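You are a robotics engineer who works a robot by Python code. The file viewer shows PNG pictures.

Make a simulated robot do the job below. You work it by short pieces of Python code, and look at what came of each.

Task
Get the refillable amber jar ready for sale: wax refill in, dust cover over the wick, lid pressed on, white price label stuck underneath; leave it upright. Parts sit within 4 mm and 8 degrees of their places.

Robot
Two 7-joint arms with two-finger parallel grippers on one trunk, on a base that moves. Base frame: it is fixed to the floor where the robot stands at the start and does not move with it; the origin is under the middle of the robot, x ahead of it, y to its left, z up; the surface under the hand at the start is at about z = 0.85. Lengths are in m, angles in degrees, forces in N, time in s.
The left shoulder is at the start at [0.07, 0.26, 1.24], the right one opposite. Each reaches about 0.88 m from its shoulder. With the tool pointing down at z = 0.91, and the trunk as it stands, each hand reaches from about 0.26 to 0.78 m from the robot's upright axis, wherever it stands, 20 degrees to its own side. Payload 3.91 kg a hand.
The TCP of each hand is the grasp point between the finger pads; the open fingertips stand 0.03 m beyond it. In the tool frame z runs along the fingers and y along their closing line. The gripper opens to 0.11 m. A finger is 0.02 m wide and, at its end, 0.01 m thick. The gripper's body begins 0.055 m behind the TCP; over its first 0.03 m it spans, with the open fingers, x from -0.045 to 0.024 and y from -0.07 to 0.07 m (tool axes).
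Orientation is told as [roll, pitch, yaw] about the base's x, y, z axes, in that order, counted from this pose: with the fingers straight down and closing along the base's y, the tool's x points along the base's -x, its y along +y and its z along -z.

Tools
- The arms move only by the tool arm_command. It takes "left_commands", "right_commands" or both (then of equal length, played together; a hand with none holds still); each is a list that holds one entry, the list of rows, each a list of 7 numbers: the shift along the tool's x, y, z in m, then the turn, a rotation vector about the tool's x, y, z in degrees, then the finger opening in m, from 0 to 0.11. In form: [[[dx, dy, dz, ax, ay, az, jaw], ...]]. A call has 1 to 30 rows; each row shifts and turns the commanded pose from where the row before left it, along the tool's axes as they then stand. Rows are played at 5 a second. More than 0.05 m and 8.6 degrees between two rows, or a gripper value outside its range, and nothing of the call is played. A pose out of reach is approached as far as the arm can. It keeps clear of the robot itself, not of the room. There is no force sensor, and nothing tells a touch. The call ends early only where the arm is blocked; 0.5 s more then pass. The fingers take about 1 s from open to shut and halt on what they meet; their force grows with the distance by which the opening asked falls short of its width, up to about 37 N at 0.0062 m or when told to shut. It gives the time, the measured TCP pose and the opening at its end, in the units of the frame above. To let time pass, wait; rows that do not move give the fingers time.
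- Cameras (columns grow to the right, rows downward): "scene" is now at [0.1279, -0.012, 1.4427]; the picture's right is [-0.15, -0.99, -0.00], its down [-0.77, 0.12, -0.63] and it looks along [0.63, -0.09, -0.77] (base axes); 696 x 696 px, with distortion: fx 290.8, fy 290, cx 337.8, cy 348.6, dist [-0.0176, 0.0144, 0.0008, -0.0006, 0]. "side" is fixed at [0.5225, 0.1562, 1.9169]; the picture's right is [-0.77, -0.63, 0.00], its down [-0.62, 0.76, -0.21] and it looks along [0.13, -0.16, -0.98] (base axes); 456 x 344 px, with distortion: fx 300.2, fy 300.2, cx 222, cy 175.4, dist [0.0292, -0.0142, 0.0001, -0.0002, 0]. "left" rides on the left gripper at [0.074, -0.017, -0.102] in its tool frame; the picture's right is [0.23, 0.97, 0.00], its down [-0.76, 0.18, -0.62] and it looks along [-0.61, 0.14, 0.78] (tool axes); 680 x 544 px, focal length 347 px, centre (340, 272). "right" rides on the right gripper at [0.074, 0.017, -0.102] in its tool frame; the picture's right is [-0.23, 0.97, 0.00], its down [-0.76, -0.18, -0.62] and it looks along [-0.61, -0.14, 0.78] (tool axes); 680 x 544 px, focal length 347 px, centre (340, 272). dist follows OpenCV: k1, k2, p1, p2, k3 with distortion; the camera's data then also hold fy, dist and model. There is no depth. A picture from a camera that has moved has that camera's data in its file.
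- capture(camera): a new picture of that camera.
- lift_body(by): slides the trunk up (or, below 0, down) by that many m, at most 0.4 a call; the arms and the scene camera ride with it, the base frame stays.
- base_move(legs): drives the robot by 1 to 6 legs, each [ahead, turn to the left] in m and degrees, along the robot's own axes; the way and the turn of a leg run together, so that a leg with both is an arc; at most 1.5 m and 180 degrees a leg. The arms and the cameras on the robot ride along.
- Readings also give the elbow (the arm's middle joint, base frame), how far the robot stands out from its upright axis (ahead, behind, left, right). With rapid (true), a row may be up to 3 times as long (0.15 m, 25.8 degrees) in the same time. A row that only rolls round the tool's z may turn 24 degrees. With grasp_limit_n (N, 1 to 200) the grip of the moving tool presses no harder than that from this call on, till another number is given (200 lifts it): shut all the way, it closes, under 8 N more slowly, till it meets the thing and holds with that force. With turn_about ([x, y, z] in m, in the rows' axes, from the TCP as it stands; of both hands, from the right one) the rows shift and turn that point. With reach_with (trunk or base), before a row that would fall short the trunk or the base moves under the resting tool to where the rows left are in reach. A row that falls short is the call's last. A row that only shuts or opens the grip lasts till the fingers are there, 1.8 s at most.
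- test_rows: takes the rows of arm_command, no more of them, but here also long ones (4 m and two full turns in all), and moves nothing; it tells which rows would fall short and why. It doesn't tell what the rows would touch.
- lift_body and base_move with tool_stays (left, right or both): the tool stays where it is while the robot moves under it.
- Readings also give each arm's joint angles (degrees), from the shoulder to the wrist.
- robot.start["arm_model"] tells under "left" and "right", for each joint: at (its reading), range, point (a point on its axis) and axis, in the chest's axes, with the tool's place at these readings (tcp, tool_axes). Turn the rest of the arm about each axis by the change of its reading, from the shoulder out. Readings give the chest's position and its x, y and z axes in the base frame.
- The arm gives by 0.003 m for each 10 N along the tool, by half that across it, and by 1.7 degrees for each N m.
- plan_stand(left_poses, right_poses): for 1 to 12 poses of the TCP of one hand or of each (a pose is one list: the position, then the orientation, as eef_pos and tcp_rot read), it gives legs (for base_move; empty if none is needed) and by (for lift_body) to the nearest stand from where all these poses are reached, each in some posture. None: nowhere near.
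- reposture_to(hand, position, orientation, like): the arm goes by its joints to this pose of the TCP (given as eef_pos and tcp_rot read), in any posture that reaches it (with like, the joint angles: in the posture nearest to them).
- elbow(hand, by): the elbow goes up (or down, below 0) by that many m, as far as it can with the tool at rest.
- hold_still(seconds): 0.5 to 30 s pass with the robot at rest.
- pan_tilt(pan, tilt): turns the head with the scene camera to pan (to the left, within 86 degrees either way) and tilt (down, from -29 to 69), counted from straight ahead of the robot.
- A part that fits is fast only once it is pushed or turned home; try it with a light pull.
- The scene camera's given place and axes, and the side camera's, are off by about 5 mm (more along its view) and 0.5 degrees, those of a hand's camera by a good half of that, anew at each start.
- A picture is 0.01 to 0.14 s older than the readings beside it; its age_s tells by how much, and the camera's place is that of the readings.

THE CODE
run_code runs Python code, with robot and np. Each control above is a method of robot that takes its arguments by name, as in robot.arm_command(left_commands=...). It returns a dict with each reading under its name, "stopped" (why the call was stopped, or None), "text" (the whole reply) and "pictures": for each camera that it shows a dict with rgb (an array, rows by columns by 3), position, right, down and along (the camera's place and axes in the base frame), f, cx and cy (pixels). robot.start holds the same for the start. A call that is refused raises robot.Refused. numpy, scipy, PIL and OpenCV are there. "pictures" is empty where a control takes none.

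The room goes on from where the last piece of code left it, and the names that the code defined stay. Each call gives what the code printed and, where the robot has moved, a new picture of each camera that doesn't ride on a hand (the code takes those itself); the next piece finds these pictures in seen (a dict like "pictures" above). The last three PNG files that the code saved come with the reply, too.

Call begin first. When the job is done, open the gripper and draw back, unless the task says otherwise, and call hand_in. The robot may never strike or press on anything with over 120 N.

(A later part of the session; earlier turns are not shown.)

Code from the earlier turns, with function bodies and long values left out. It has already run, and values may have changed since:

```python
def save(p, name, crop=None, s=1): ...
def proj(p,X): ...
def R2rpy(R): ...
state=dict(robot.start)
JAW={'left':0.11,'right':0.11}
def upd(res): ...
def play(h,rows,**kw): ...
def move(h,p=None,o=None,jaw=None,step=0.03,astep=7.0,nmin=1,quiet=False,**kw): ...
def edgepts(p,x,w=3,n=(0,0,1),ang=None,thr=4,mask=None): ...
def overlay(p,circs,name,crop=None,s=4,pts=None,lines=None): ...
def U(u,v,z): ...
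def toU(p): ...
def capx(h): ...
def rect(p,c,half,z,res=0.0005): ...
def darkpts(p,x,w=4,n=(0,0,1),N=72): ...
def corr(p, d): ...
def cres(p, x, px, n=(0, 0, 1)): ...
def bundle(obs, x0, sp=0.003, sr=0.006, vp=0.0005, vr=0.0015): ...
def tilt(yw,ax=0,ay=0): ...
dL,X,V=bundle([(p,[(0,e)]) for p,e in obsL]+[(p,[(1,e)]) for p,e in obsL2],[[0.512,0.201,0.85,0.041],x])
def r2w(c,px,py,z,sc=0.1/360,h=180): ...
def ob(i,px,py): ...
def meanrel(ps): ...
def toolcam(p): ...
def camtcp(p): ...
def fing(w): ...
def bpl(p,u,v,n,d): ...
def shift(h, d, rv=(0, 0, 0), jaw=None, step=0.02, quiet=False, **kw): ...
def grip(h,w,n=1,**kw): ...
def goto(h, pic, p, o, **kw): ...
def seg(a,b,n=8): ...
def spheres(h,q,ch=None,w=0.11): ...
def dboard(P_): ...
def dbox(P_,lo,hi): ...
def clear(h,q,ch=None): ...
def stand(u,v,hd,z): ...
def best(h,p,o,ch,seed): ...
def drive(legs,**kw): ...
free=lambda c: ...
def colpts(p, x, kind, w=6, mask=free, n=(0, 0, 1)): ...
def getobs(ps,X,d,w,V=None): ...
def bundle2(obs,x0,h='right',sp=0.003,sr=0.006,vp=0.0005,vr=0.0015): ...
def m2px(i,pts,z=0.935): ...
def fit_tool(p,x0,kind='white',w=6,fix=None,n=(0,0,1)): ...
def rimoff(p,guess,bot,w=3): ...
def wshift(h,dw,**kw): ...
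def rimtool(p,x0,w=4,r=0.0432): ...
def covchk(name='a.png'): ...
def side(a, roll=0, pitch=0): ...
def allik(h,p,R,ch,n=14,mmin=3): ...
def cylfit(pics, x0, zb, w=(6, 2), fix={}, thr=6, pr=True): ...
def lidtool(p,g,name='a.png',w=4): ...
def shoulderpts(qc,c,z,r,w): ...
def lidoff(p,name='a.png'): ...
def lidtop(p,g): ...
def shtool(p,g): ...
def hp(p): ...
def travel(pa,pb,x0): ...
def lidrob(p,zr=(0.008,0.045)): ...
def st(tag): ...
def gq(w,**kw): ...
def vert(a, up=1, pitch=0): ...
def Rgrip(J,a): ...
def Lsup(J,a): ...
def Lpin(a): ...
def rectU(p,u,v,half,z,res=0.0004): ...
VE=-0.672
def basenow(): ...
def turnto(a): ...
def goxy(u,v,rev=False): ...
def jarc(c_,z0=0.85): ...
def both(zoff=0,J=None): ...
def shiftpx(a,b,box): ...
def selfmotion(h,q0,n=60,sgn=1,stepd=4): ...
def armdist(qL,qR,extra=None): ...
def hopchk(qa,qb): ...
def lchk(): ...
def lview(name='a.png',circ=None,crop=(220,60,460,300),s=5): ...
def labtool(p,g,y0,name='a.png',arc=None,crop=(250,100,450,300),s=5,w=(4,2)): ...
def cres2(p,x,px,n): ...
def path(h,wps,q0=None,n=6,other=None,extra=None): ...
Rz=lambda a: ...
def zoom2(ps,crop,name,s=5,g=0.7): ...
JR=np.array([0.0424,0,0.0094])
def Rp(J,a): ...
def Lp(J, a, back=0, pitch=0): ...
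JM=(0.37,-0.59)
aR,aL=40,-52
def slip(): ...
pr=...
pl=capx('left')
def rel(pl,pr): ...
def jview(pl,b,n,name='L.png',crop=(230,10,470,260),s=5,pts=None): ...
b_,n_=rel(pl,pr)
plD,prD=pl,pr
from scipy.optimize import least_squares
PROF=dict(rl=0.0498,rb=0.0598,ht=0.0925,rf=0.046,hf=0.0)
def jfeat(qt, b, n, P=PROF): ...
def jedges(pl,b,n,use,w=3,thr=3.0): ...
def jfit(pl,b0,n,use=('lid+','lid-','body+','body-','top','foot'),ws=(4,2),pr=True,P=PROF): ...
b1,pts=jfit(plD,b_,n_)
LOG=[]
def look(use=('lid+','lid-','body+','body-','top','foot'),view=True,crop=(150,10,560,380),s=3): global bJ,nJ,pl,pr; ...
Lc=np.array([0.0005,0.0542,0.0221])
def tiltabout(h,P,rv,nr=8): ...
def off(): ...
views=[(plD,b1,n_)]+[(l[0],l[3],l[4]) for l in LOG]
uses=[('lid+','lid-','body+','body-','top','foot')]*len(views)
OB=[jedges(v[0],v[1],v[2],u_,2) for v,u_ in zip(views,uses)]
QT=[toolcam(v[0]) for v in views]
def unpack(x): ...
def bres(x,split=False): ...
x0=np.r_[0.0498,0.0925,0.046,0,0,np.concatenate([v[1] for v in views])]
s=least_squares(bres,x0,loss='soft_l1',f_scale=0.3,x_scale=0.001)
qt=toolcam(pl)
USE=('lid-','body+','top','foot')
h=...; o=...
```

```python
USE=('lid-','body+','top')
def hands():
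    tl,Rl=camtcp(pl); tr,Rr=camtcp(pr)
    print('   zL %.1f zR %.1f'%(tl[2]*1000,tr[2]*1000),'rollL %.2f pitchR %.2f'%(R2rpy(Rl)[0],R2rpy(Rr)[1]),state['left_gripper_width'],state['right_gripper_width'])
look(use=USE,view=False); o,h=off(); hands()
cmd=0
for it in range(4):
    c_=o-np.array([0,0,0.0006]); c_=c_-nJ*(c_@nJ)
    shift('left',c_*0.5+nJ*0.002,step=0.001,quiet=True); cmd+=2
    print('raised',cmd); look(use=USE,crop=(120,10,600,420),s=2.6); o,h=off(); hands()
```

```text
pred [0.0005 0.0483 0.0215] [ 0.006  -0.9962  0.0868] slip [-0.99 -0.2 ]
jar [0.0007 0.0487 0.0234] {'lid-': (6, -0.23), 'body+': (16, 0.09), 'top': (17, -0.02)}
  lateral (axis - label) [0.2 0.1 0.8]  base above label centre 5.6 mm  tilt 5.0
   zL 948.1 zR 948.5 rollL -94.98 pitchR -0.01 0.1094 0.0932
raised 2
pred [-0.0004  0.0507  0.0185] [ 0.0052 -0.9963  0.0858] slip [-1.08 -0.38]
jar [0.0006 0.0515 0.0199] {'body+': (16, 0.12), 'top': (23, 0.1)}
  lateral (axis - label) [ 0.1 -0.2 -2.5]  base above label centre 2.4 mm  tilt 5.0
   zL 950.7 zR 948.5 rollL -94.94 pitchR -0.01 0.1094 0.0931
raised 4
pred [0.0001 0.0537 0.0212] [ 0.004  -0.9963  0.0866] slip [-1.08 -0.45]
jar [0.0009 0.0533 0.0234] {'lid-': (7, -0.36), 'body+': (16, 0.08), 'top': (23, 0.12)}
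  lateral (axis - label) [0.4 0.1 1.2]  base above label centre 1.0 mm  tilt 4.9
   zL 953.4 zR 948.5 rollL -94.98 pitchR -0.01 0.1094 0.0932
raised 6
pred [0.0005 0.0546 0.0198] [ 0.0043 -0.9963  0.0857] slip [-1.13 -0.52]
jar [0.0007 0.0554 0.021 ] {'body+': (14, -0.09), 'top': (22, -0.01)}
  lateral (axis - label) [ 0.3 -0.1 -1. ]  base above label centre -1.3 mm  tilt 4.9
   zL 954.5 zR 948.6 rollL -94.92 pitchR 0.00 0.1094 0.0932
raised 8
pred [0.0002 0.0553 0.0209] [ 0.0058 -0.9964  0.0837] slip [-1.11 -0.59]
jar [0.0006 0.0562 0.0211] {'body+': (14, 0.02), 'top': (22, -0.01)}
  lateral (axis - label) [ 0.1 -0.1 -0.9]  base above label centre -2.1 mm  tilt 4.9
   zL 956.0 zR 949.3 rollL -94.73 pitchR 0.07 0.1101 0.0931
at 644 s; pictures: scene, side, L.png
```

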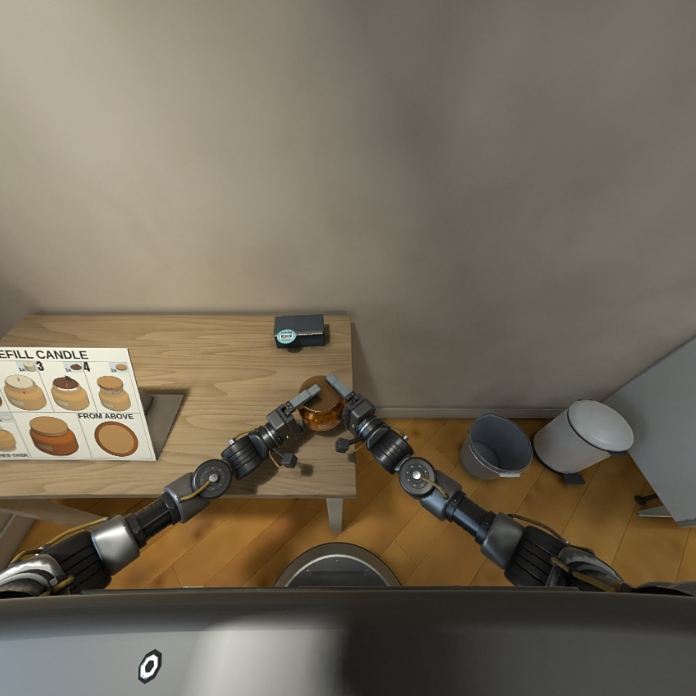

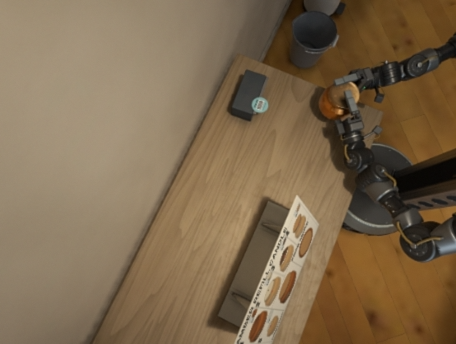

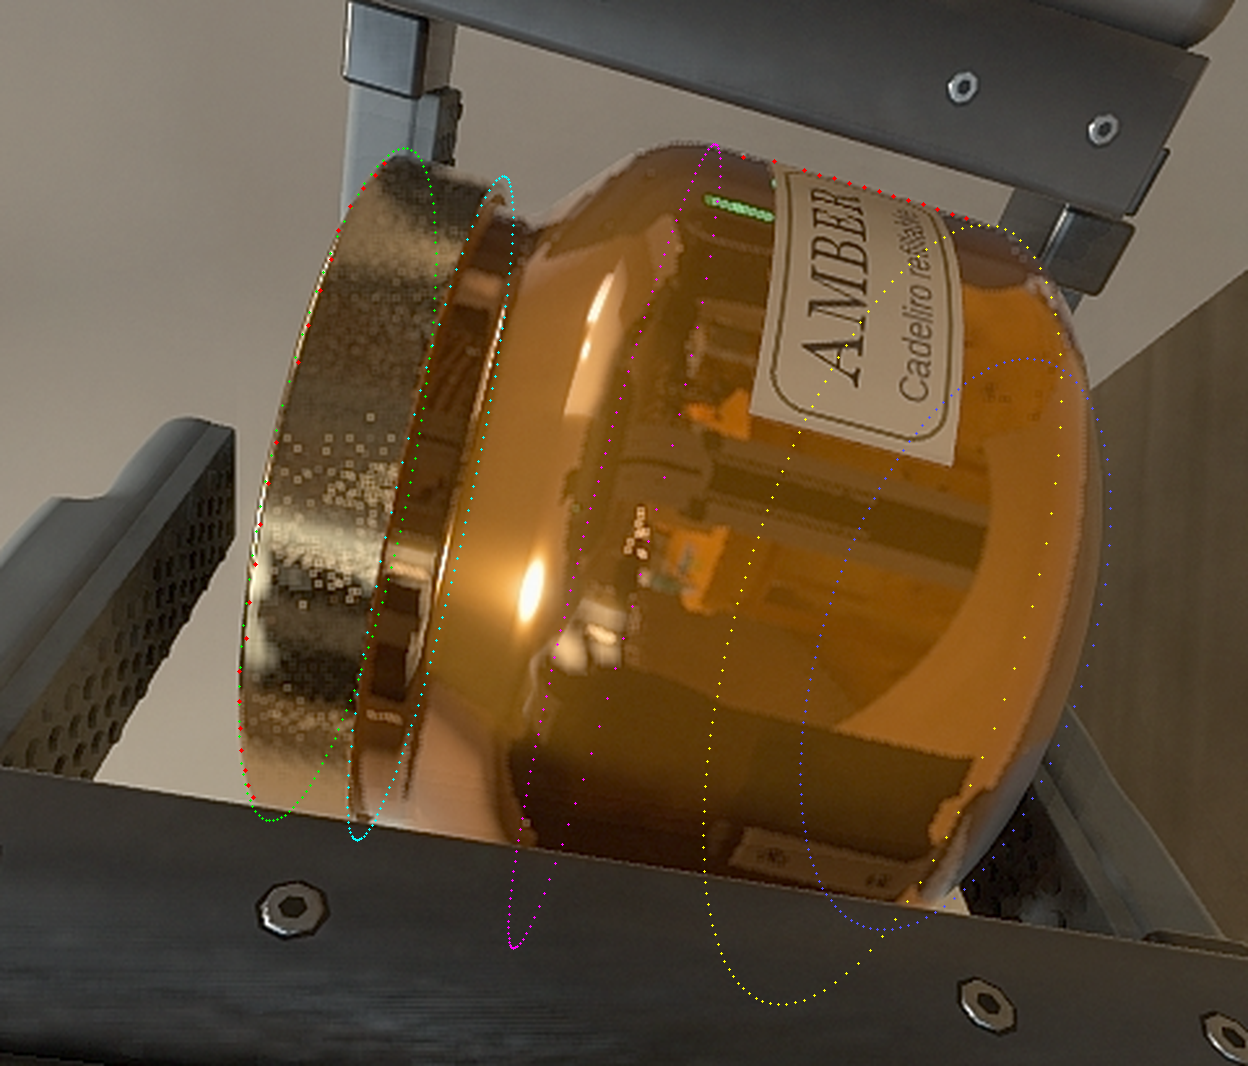

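```python
for it in range(2):
    shift('left',nJ*0.002,step=0.001,quiet=True); cmd+=2
    print('raised',cmd); look(use=('body+','top','foot'),crop=(120,10,600,420),s=2.6); o,h=off(); hands()
robot.hold_still(seconds=2.0)
look(use=('body+','top','foot'),crop=(120,10,600,420),s=2.6); o,h=off(); hands()
save(pr,'R.png')
```

```text
raised 10
pred [0.0011 0.0557 0.0219] [ 0.0034 -0.9964  0.0839] slip [-1.13 -0.8 ]
jar [0.0005 0.0559 0.0223] {'body+': (15, 0.12), 'top': (23, 0.23), 'foot': (21, -0.02)}
  lateral (axis - label) [0.  0.  0.4]  base above label centre -1.6 mm  tilt 4.8
   zL 957.3 zR 950.0 rollL -94.49 pitchR 0.32 0.1102 0.0931
raised 12
pred [-0.0003  0.0563  0.0218] [ 0.0066 -0.9965  0.083 ] slip [-1.18 -0.91]
jar [0.0004 0.0561 0.0225] {'body+': (15, 0.21), 'top': (23, -0.08), 'foot': (20, -0.03)}
  lateral (axis - label) [-0.1  0.   0.6]  base above label centre -1.8 mm  tilt 4.8
   zL 958.7 zR 950.6 rollL -94.35 pitchR 0.41 0.1102 0.0931
pred [-0.0001  0.0564  0.0217] [ 0.0066 -0.9965  0.0828] slip [-1.27 -1.1 ]
jar [0.0004 0.0561 0.0225] {'body+': (16, 0.22), 'top': (22, -0.18), 'foot': (20, -0.05)}
  lateral (axis - label) [-0.1  0.   0.6]  base above label centre -1.8 mm  tilt 4.8
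   zL 958.9 zR 950.7 rollL -94.34 pitchR 0.41 0.1102 0.0931
at 654 s; pictures: scene, side, L.png, R.png
```

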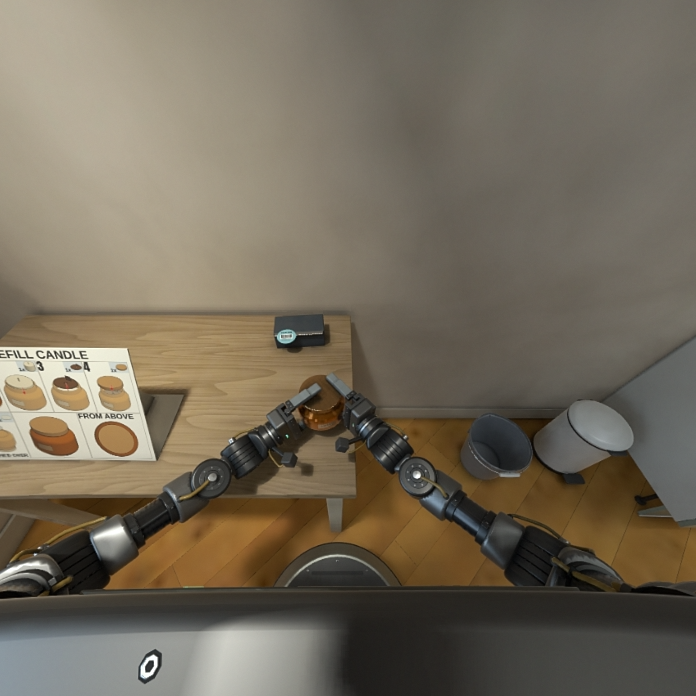

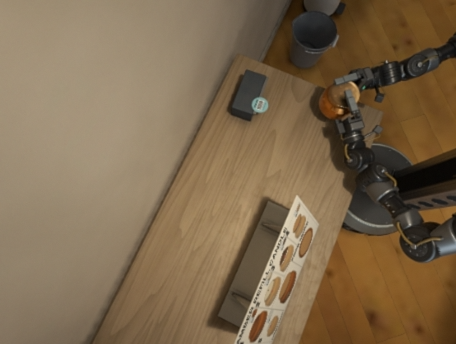

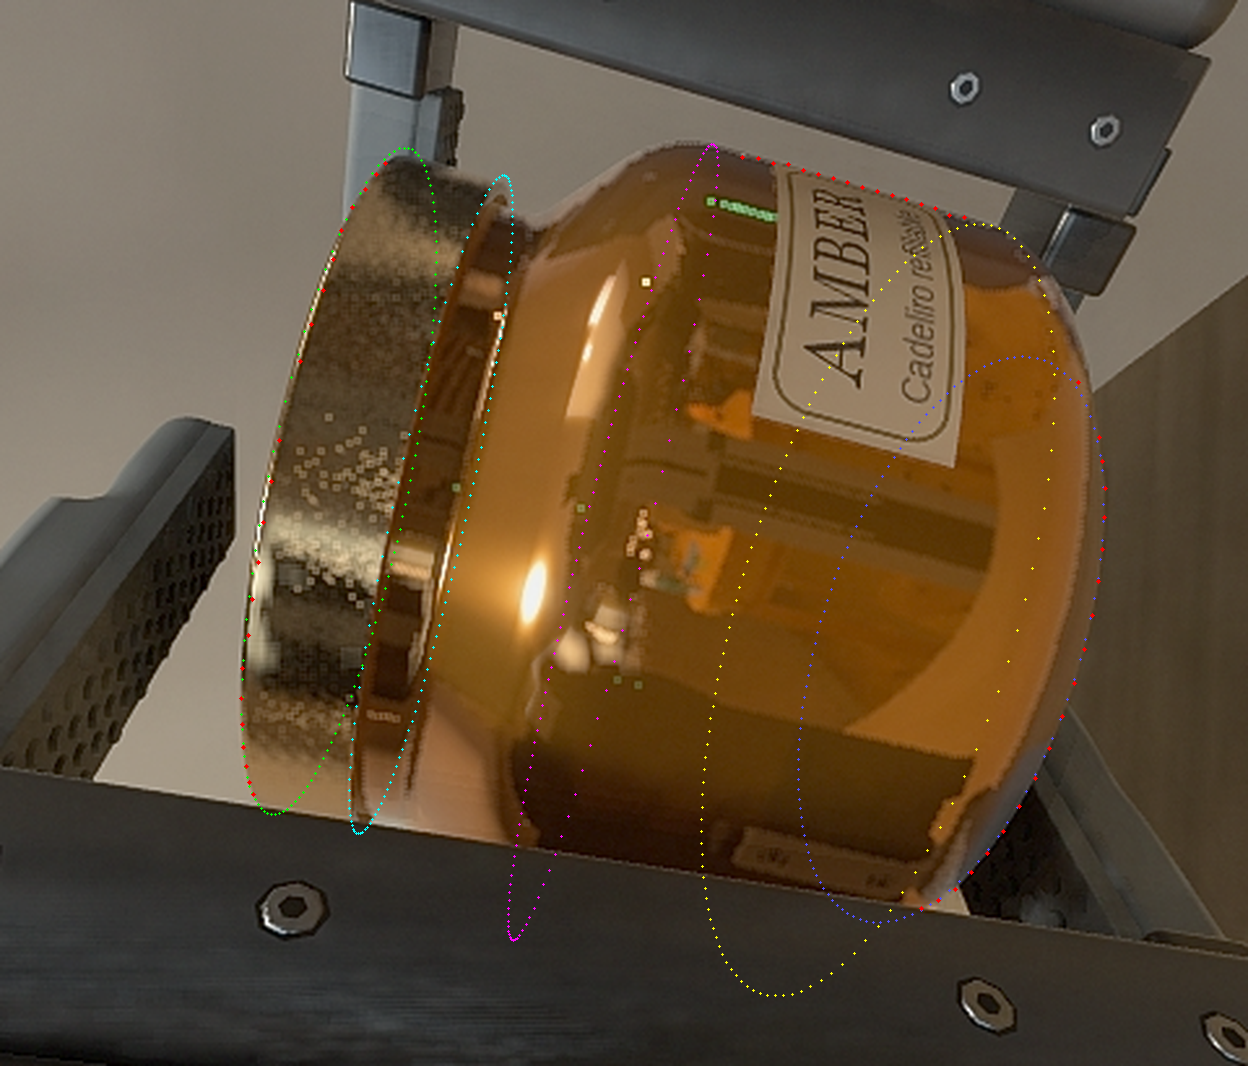

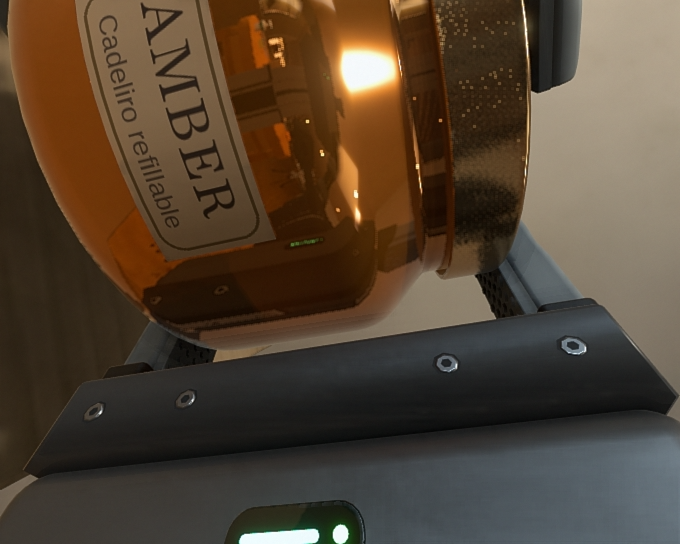

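```python
shift('left',-nJ*0.0135,step=0.0015,quiet=True)
look(use=('lid-','body+','top','foot'),crop=(120,10,600,420),s=2.6); o,h=off(); hands()
ez=np.array([0,0,1.]); fwd=ez-nJ*(ez@nJ); fwd/=np.linalg.norm(fwd)
shift('left',-fwd*0.025+nJ*(h-0.0073),step=0.003,quiet=True)
look(crop=(120,10,600,420),s=2.6); o,h=off(); hands()
```

```text
pred [0.     0.0488 0.0225] [ 0.0073 -0.9967  0.0813] slip [-1.53 -1.27]
jar [0.0003 0.0483 0.0237] {'lid-': (5, -0.92), 'body+': (13, 0.04), 'top': (12, 0.05), 'foot': (18, 0.14)}
  lateral (axis - label) [-0.2  0.1  1.1]  base above label centre 6.0 mm  tilt 4.7
   zL 947.9 zR 948.2 rollL -94.98 pitchR -0.32 0.1094 0.0932
pred [0.0012 0.0504 0.048 ] [ 0.0064 -0.9967  0.08  ] slip [-1.61 -1.35]
jar [0.0008 0.0493 0.0493] {'lid-': (7, -0.01), 'body+': (16, 0.35), 'body-': (10, 0.34), 'top': (22, 0.11), 'foot': (21, -0.05)}
  lateral (axis - label) [ 0.2  2.1 26.6]  base above label centre 7.1 mm  tilt 4.6
   zL 947.3 zR 948.2 rollL -94.91 pitchR -0.33 0.1094 0.0932
at 664 s; pictures: scene, side, L.png
```

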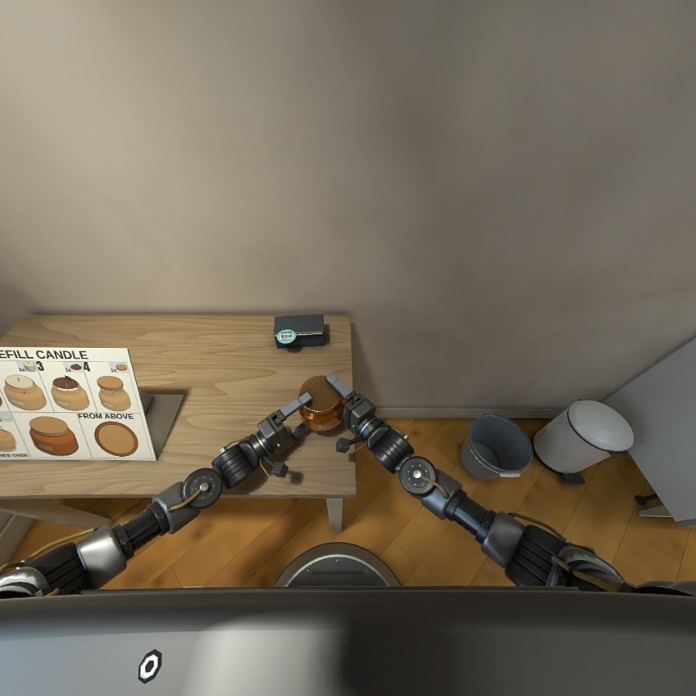

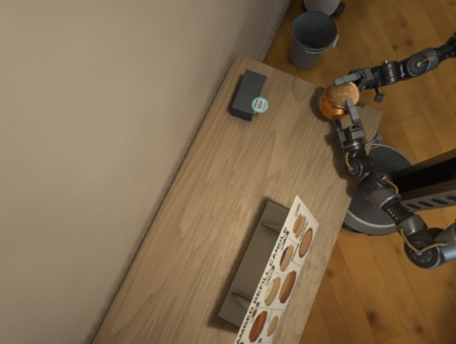

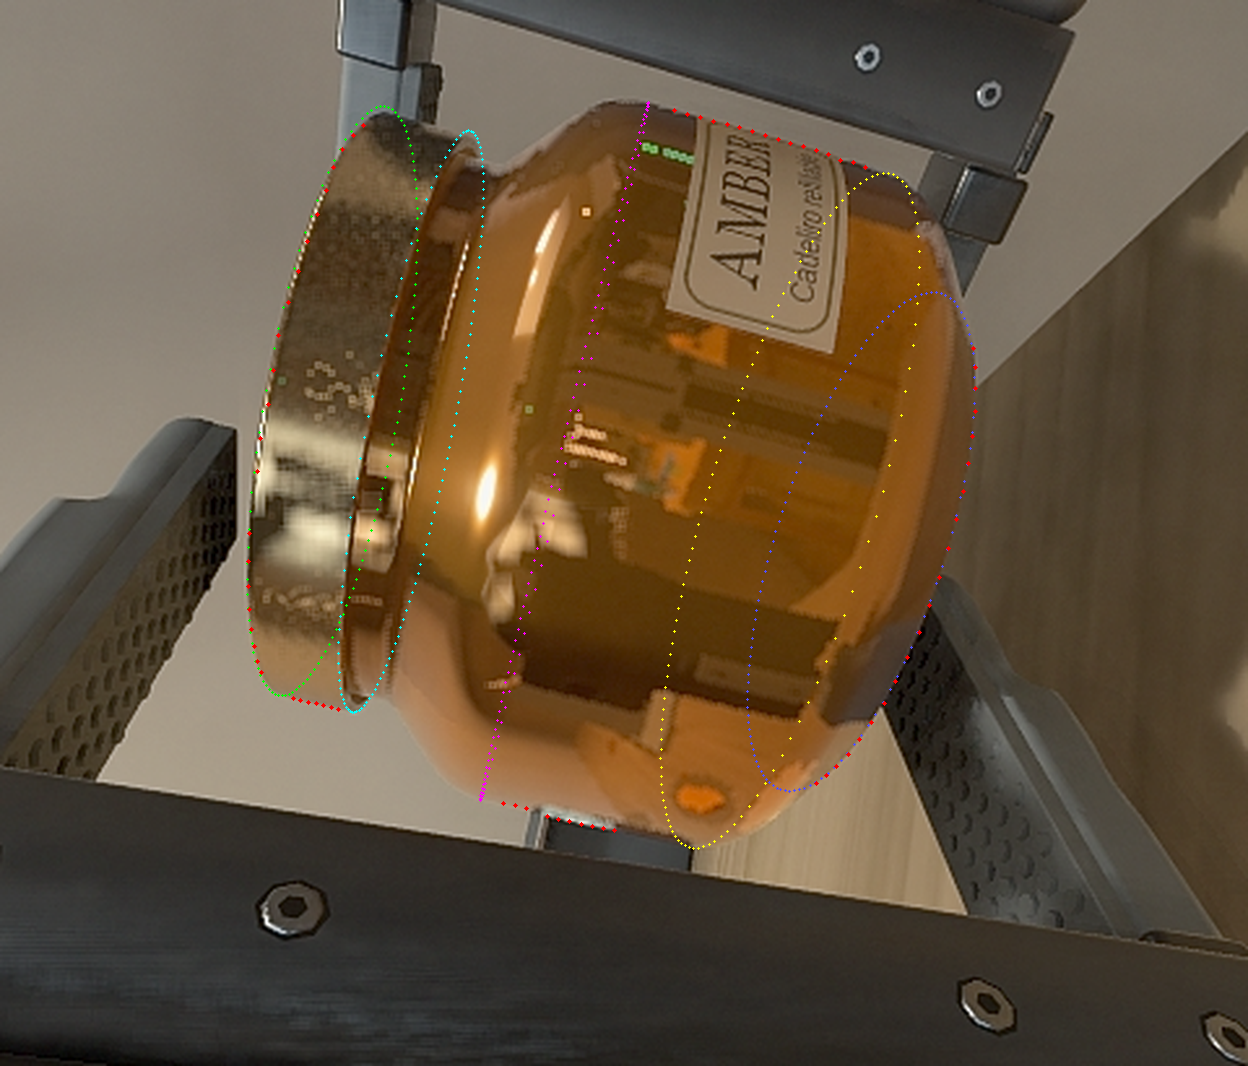

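```python
shift('left',-fwd*0.075,step=0.006)
p_,R_=Lp((*JM,0.884),aL,0.105)
move('left',p_,R_,jaw=0.01,step=0.005,astep=2); JAW['left']=0.01; lchk()
for z_ in (1.0,1.065):
    p_,R_=Rp((*JM,z_),aR)
    r=move('right',p_,R_,step=0.006,astep=2.0)
    s_,pr=slip()
p_,R_=Lp((*JM,0.884),aL,0.03)
move('left',p_,R_,step=0.008); lchk()
pl=capx('left'); pr=capx('right'); b0,nJ=rel(pl,pr); print(b0,nJ)
save(pl,'L.png'); plE,prE=pl,pr
```

```text
left [ 0.4108 -0.392   0.9465] [-94.9, 0.4, 53.5] w 0.1094 q [-0.8, 36.3, -47.3, 95.1, 4.2, 27.6, 115.1] elb [0.0058, -0.1659, 1.0705]
left [ 0.4129 -0.3945  0.9378] [-90.2, -0.1, 53.5] w 0.0967 q [0.7, 37.7, -49.9, 96.7, 4.4, 21.8, 115.5] elb [0.0121, -0.1536, 1.072]
    {'board': 0.146, 'wall': 0.508, 'table': 0.002} arm/jar 0.147 elbU [-0.03 -0.15  1.07]
right [ 0.5446 -0.5018  1.0007] [90.0, 0.3, -34.5] w 0.0932 q [10.3, 16.8, -50.2, 95.9, 8.9, -2.5, 108.7] elb [0.2823, -0.9291, 1.031]
  slip (array([-2.51, -1.85]), -0.32) 0.0932 jarU [ 0.3706 -0.5894  1.0005] [ 90.0774   0.3384 -34.5438]
right [ 0.5423 -0.5044  1.064 ] [90.0, -0.2, -34.8] w 0.0932 q [11.8, 18.4, -49.3, 107.3, 8.2, -14.0, 108.9] elb [0.2961, -0.9367, 1.0355]
  slip (array([-2.57, -1.93]), -0.32) 0.0932 jarU [ 0.3693 -0.5891  1.0638] [ 89.994   -0.1613 -34.8914]
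left [ 0.4714 -0.4412  0.9419] [-90.0, -0.1, 53.3] w 0.0105 q [7.2, 29.2, -50.9, 91.7, 1.2, 16.7, 114.0] elb [0.0631, -0.1921, 1.0529]
    {'board': 0.16, 'wall': 0.464, 'table': 0.005} arm/jar 0.077 elbU [ 0.01 -0.2   1.05]
[-0.0014 -0.0771  0.051 ] [-0.002  -1.     -0.0043]
at 680 s; pictures: scene, side, L.png
```

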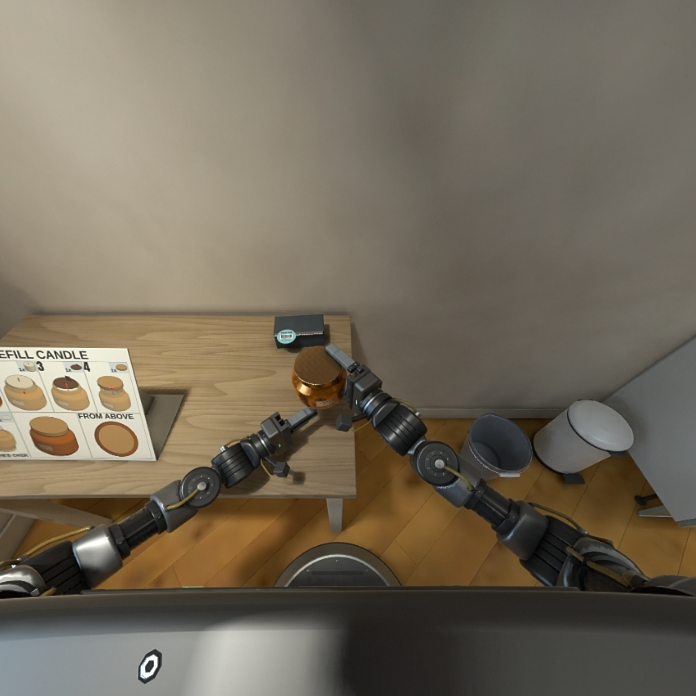

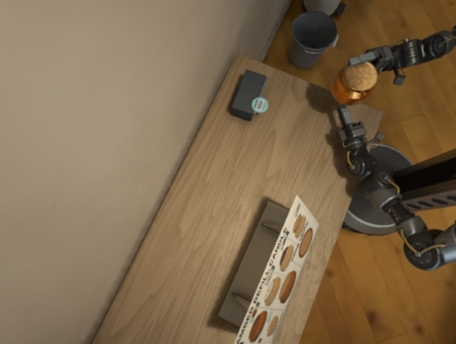

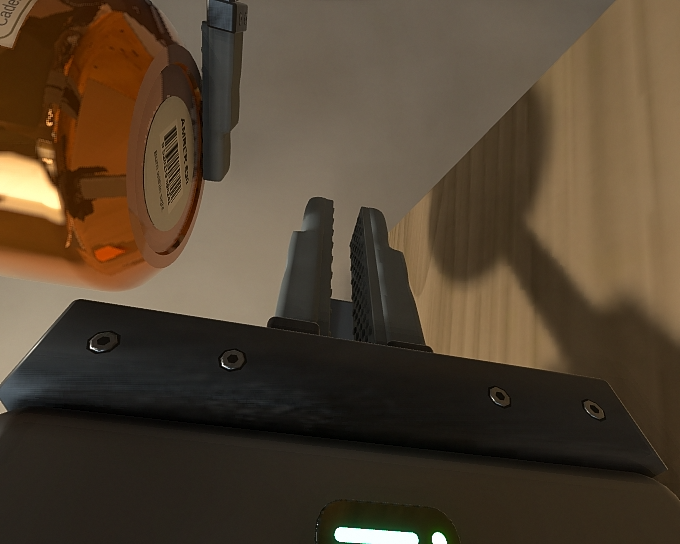

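```python
qt=toolcam(plE); qt['rgb']=(255*(plE['rgb']/255.)**0.6).astype('uint8')
bb=b0+[0,0,0.0015]
cl=np.r_[bb+nJ*0.0015,0.029,0,1,0]
overlay(qt,[cl,np.r_[bb,0.046,0,1,0],np.r_[bb,0.041,0,1,0],np.r_[bb+nJ*0.016,0.0598,0,1,0],np.r_[bb+nJ*0.05,0.0598,0,1,0]],'L.png',crop=(0,0,260,310),s=4.2)
save(qt,'R.png',crop=(100,30,240,290),s=5)
```

```text
at 680 s; pictures: L.png, R.png
```

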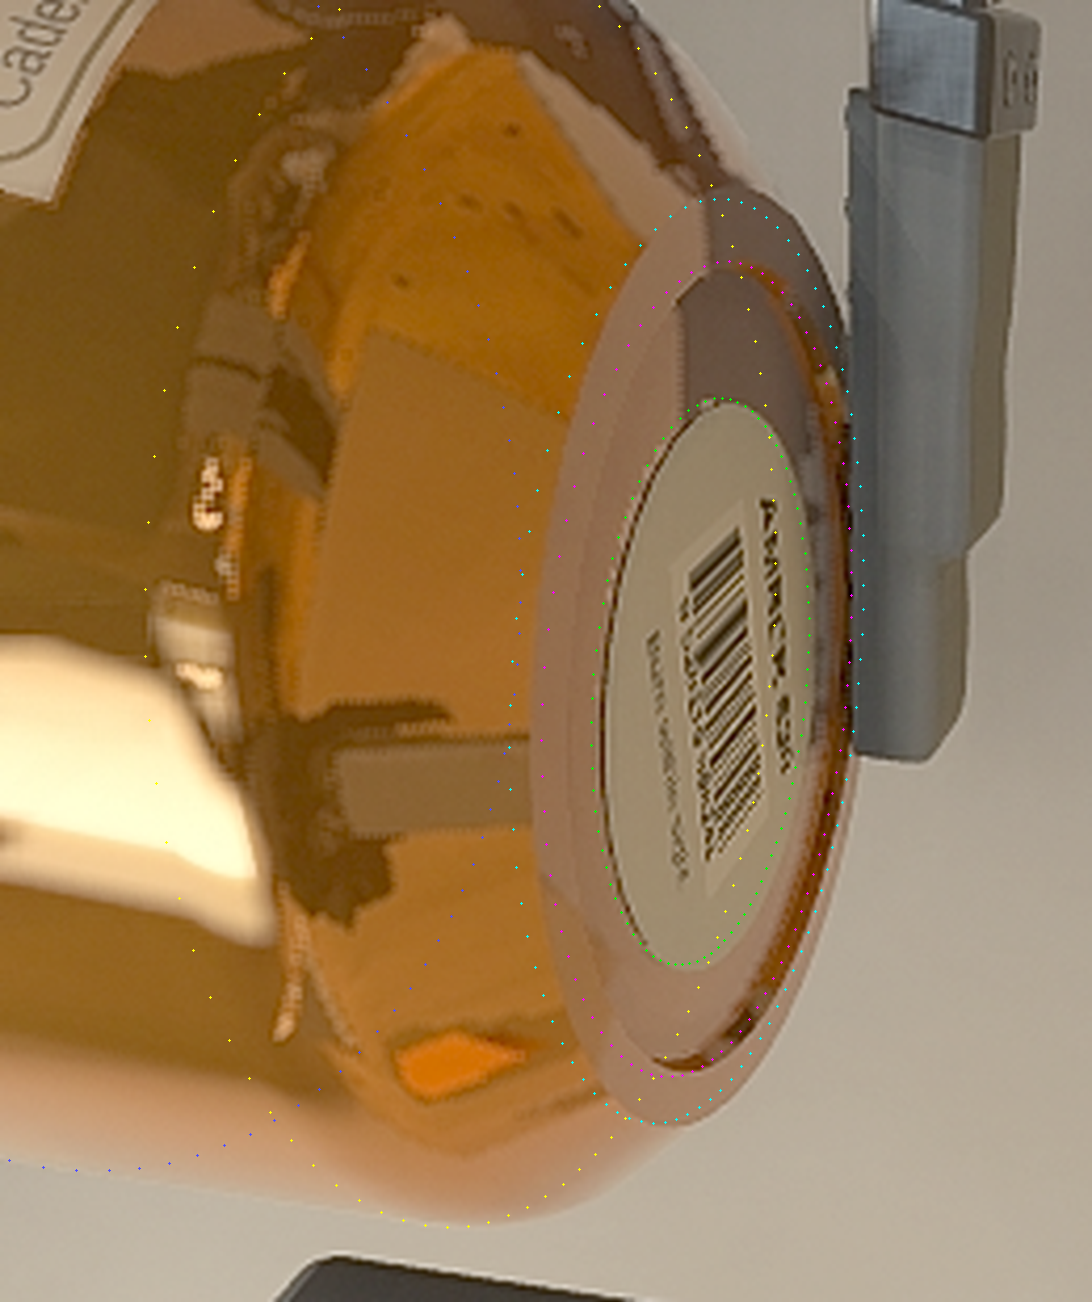

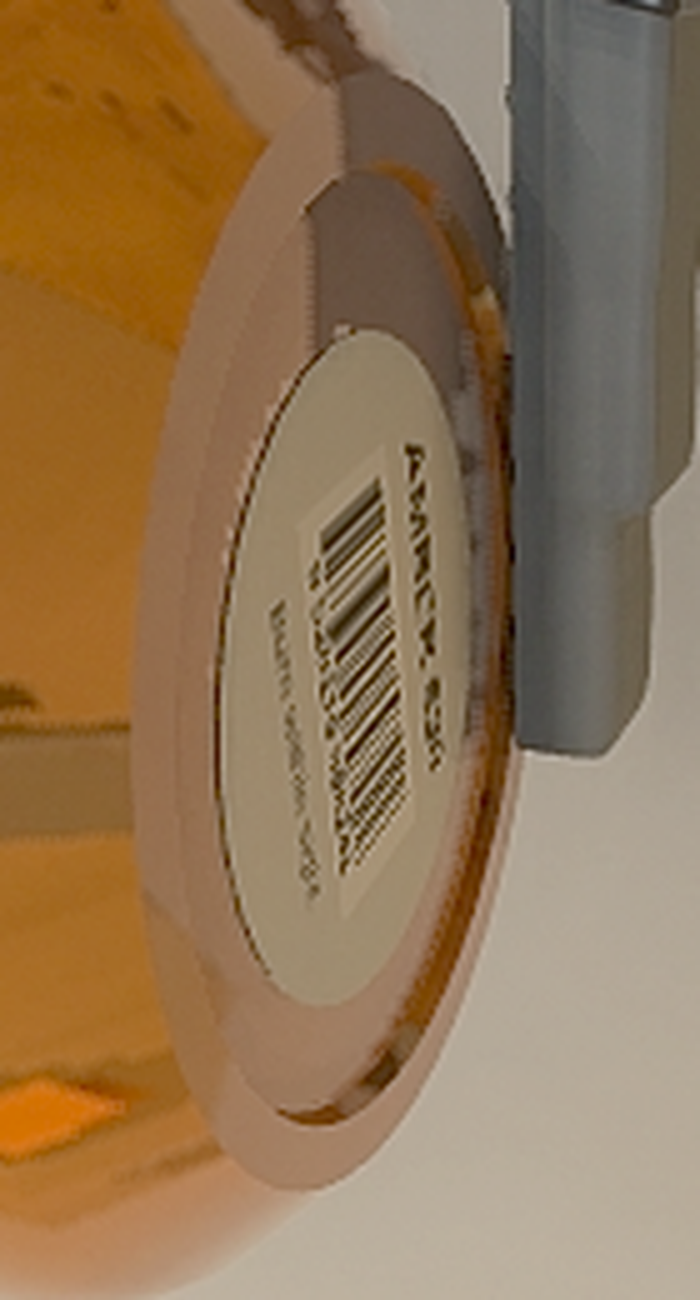

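```python
qt=toolcam(plE)
xl=np.r_[bb+nJ*0.0015,0.029]; xr=np.r_[bb+[0,0,0.001],0.0465]
for w_ in (4,2):
    e_=edgepts(qt,xr,w=w_,n=(0,1,0),ang=np.radians(np.arange(0,360,4)),thr=2)
    sr=least_squares(lambda x:cres2(qt,np.r_[x,0.0465],e_,(0,1,0)),xr[:3],loss='soft_l1',f_scale=0.3,x_scale=0.001); xr=np.r_[sr.x,0.0465]
    e2_=edgepts(qt,xl,w=w_,n=(0,1,0),ang=np.radians(np.arange(0,360,4)),thr=2)
    sl=least_squares(lambda x:cres2(qt,np.r_[x,0.029],e2_,(0,1,0)),xl[:3],loss='soft_l1',f_scale=0.3,x_scale=0.001); xl=np.r_[sl.x,0.029]
print('ring',xr,len(e_),np.median(np.abs(sr.fun)),'label',xl,len(e2_),np.median(np.abs(sl.fun)),'diff mm',(xl-xr)[:3]*1000)
qt['rgb']=(255*(plE['rgb']/255.)**0.6).astype('uint8')
overlay(qt,[np.r_[xl,0,1,0],np.r_[xr,0,1,0]],'L.png',crop=(100,30,240,290),s=4)
p_,R_=Lp((*JM,0.89),aL,0.14)
move('left',p_,R_,step=0.015); lchk()
JD=(0.3415,-0.6515)
for J_,a_ in (((*JM,0.95),aR),((JD[0]+0.015,JD[1]+0.025,0.948),25),((*JD,0.945),10),((*JD,0.908),10)):
    p_,R_=Rp(J_,a_)
    r=move('right',p_,R_,step=0.006,astep=2.0)
    s_,pr=slip()
    if r['stopped'] or s_>6: print('STOP'); break
save(pr,'R.png')
```

```text
ring [-0.0005 -0.0754  0.0525  0.0465] 59 0.4031207044655781 label [-0.0017 -0.0775  0.0522  0.029 ] 87 0.2704467684975637 diff mm [-1.1563 -2.1019 -0.2947]
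left [ 0.382  -0.3727  0.9427] [-90.0, 0.0, 53.3] w 0.0105 q [-3.5, 41.8, -47.9, 99.6, 5.2, 24.0, 115.7] elb [-0.017, -0.1355, 1.0902]
    {'board': 0.139, 'wall': 0.531, 'table': 0.007} arm/jar 0.183 elbU [-0.05 -0.13  1.09]
right [ 0.5429 -0.5013  0.9494] [90.0, -0.2, -34.8] w 0.0932 q [9.8, 14.5, -51.1, 85.5, 10.2, 6.4, 107.9] elb [0.2789, -0.9147, 1.0225]
  slip (array([-2.84, -2.27]), -0.37) 0.0932 jarU [ 0.3694 -0.5883  0.9488] [ 90.069   -0.1663 -34.8157]
right [ 0.531  -0.547   0.9462] [89.9, -0.2, -49.3] w 0.0932 q [0.3, 12.5, -47.3, 91.5, 22.2, 3.6, 100.7] elb [0.2168, -0.9218, 1.0145]
  slip (array([-2.89, -2.33]), -0.36) 0.0932 jarU [ 0.3571 -0.6256  0.9454] [ 89.6609  -0.0612 -49.2477]
right [ 0.5112 -0.5798  0.9449] [89.5, 0.3, -64.9] w 0.0932 q [-7.3, 6.1, -45.3, 93.2, 35.8, 5.1, 93.2] elb [0.1605, -0.8925, 1.0109]
  slip (array([-2.96, -2.38]), -0.39) 0.0932 jarU [ 0.3413 -0.6512  0.9441] [ 89.5175   0.2581 -64.9386]
right [ 0.5129 -0.5792  0.9082] [89.9, 0.2, -64.3] w 0.0932 q [-6.5, 5.0, -44.2, 84.5, 34.8, 11.7, 96.9] elb [0.1625, -0.8816, 1.0118]
  slip (array([-2.96, -2.46]), -0.36) 0.0932 jarU [ 0.3409 -0.6529  0.9091] [ 90.0269   0.0142 -64.2861]
at 697 s; pictures: scene, side, L.png, R.png
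```

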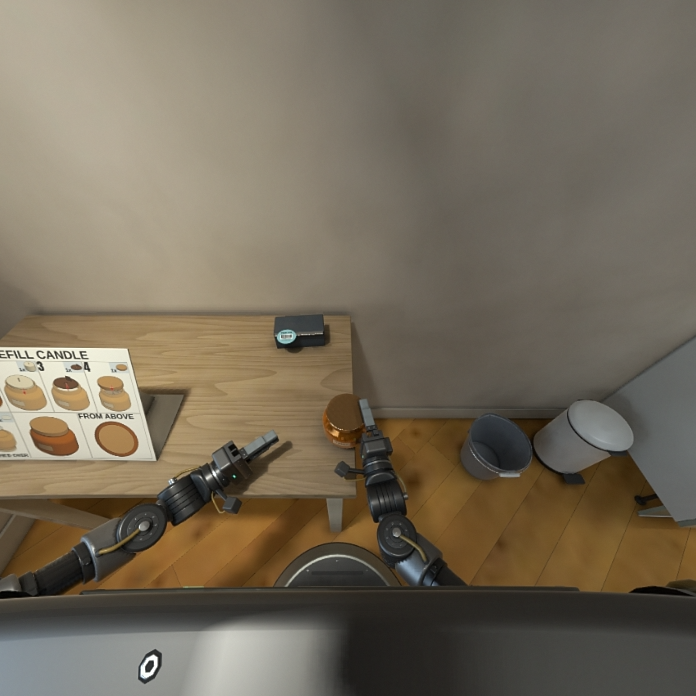

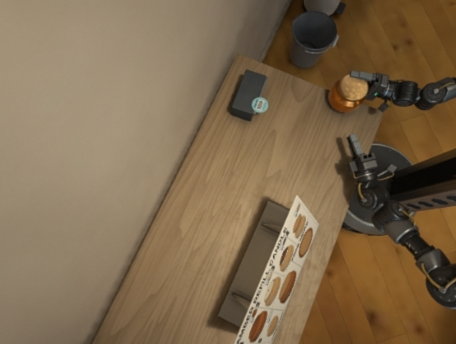

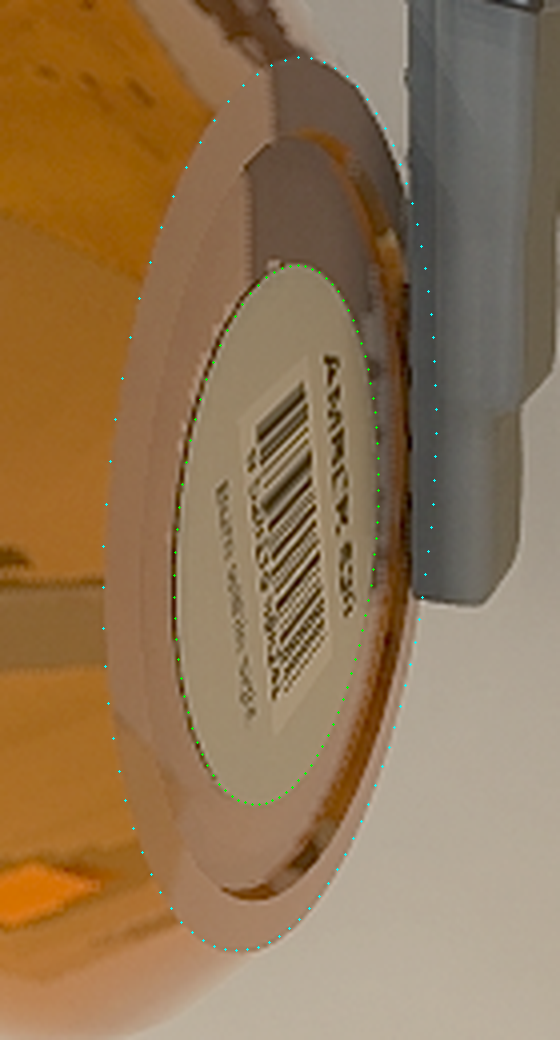

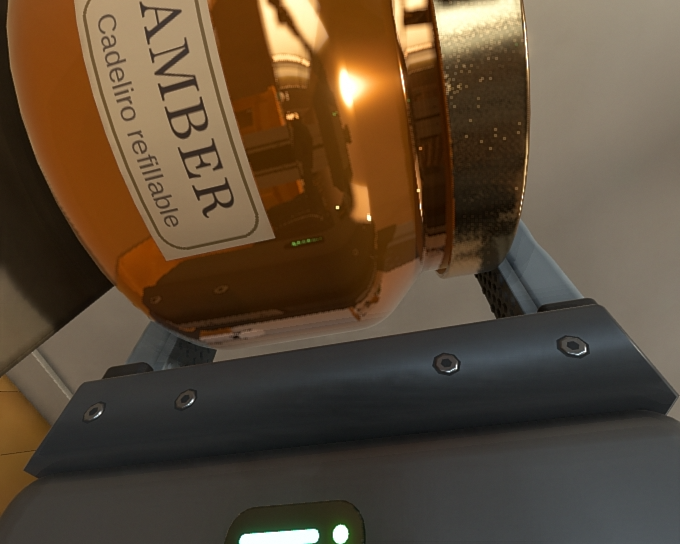

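```python
shift('right',[0.0015,-0.008,0],step=0.002); s_,pr=slip()
for k in range(3):
    shift('right',[0,-0.002,0],step=0.001); s_,pr=slip()
pl=capx('left'); 
qc=corr(pl,dL); qc['rgb']=(255*(pl['rgb']/255.)**0.7).astype('uint8')
t,R=camtcp(pr); c_=t+R@JR
overlay(qc,jarc(c_),'L.png',crop=(300,0,600,220),s=4,lines=[np.array([U(0.2,VE,0.85),U(0.6,VE,0.85)])]); save(pr,'R.png')
```

```text
right [ 0.513  -0.5791  0.9003] [89.9, 0.2, -64.3] w 0.0932 q [-6.3, 4.2, -44.0, 82.3, 34.7, 13.3, 97.5] elb [0.1598, -0.8787, 1.0094]
  slip (array([-3.02, -2.55]), -0.35) 0.0932 jarU [ 0.3423 -0.6498  0.9011] [ 89.9629   0.074  -64.3758]
right [ 0.5117 -0.5797  0.8996] [89.9, 0.2, -64.3] w 0.0932 q [-6.3, 4.1, -43.9, 81.9, 34.7, 13.5, 97.6] elb [0.1612, -0.8771, 1.0107]
  slip (array([-3.03, -2.58]), -0.35) 0.0932 jarU [ 0.342  -0.6492  0.8988] [ 89.8713   0.0135 -64.3153]
right [ 0.5116 -0.5806  0.8968] [89.9, 0.2, -64.3] w 0.0932 q [-6.3, 4.1, -43.8, 81.6, 34.6, 13.8, 97.8] elb [0.1612, -0.8771, 1.0107]
  slip (array([-3.04, -2.61]), -0.35) 0.0932 jarU [ 0.3405 -0.6507  0.8975] [ 89.9357   0.0553 -64.2801]
right [ 0.5116 -0.5802  0.8963] [90.2, 0.4, -64.3] w 0.0931 q [-5.8, 4.4, -44.8, 81.2, 35.5, 13.8, 98.8] elb [0.1652, -0.8795, 1.0077]
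  slip (array([-3.  , -2.65]), -0.35) 0.0931 jarU [ 0.3406 -0.6503  0.8967] [ 90.1241   0.3198 -64.2786]
at 705 s; pictures: scene, side, L.png, R.png
```

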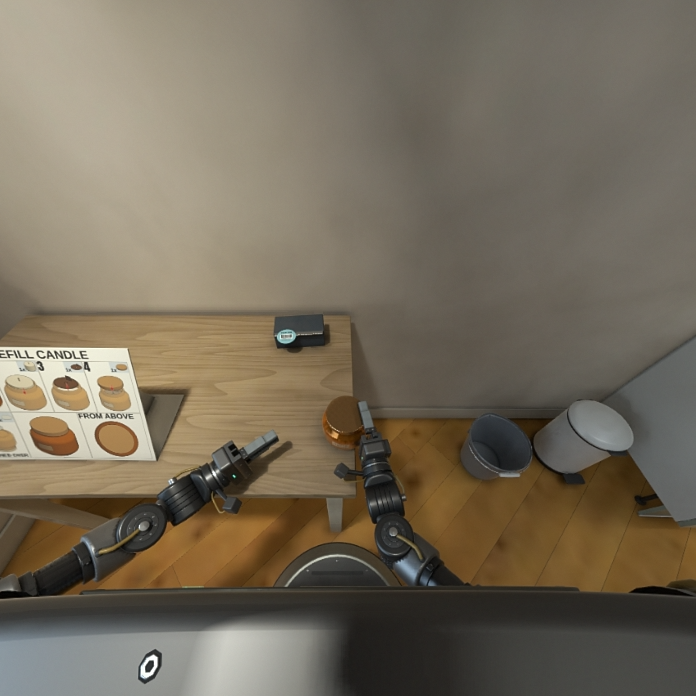

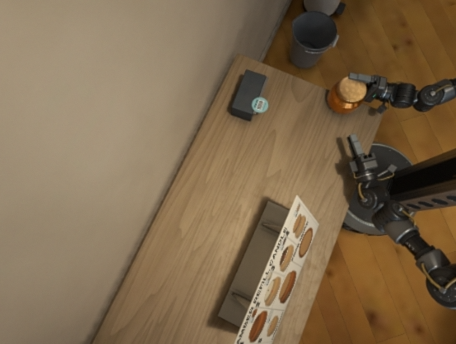

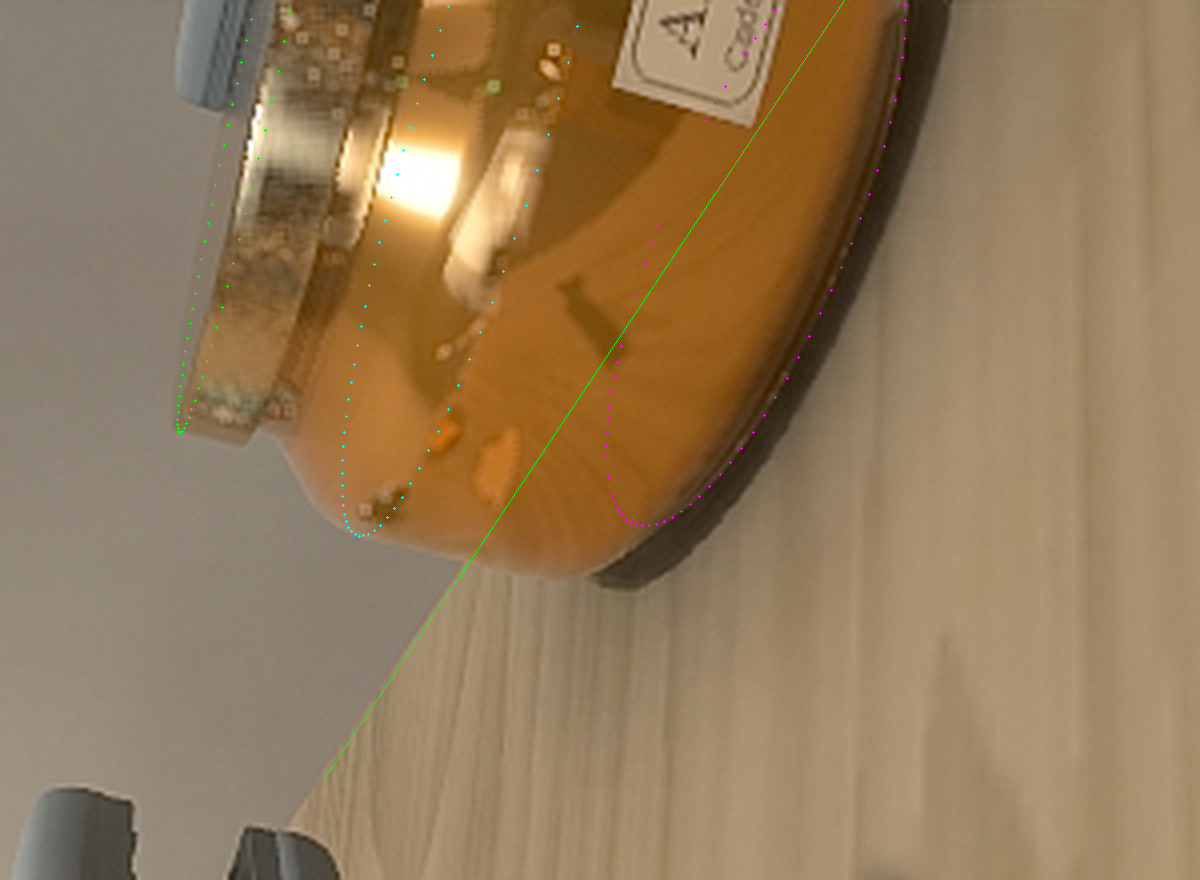

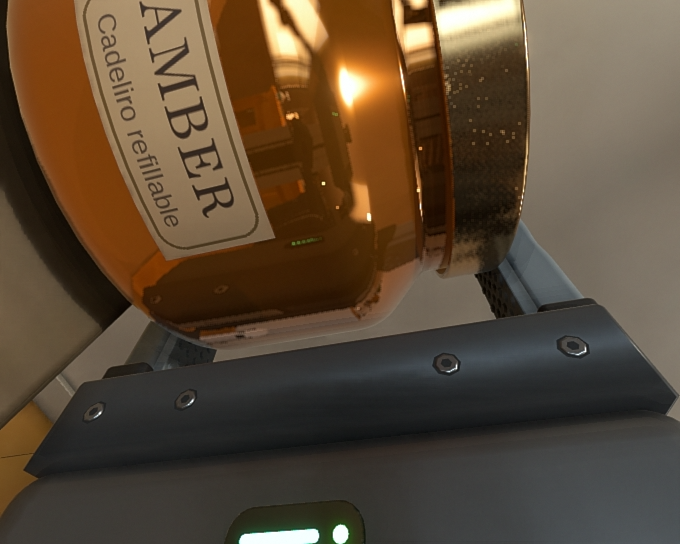

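```python
pl0=pl
rows=[[0,0,0,0,0,0,w_] for w_ in (0.088,0.092,0.096,0.1,0.105,0.11,0.11)]
r=play('right',rows); JAW['right']=0.11
r=robot.hold_still(seconds=0.8); upd(r)
pl=capx('left'); pr=capx('right'); t,R=camtcp(pr)
print(state['right_gripper_width'],toU(t),R2rpy(R),shiftpx(pl0,pl,(340,10,520,150)))
save(pl,'L.png',crop=(300,0,600,220),s=3); save(pr,'R.png')
```

```text
0.1099 [ 0.3388 -0.693   0.8963] [ 90.1566   0.4923 -64.2688] (array([ 0.77, -0.49]), -0.0)
at 715 s; pictures: scene, side, L.png, R.png
```

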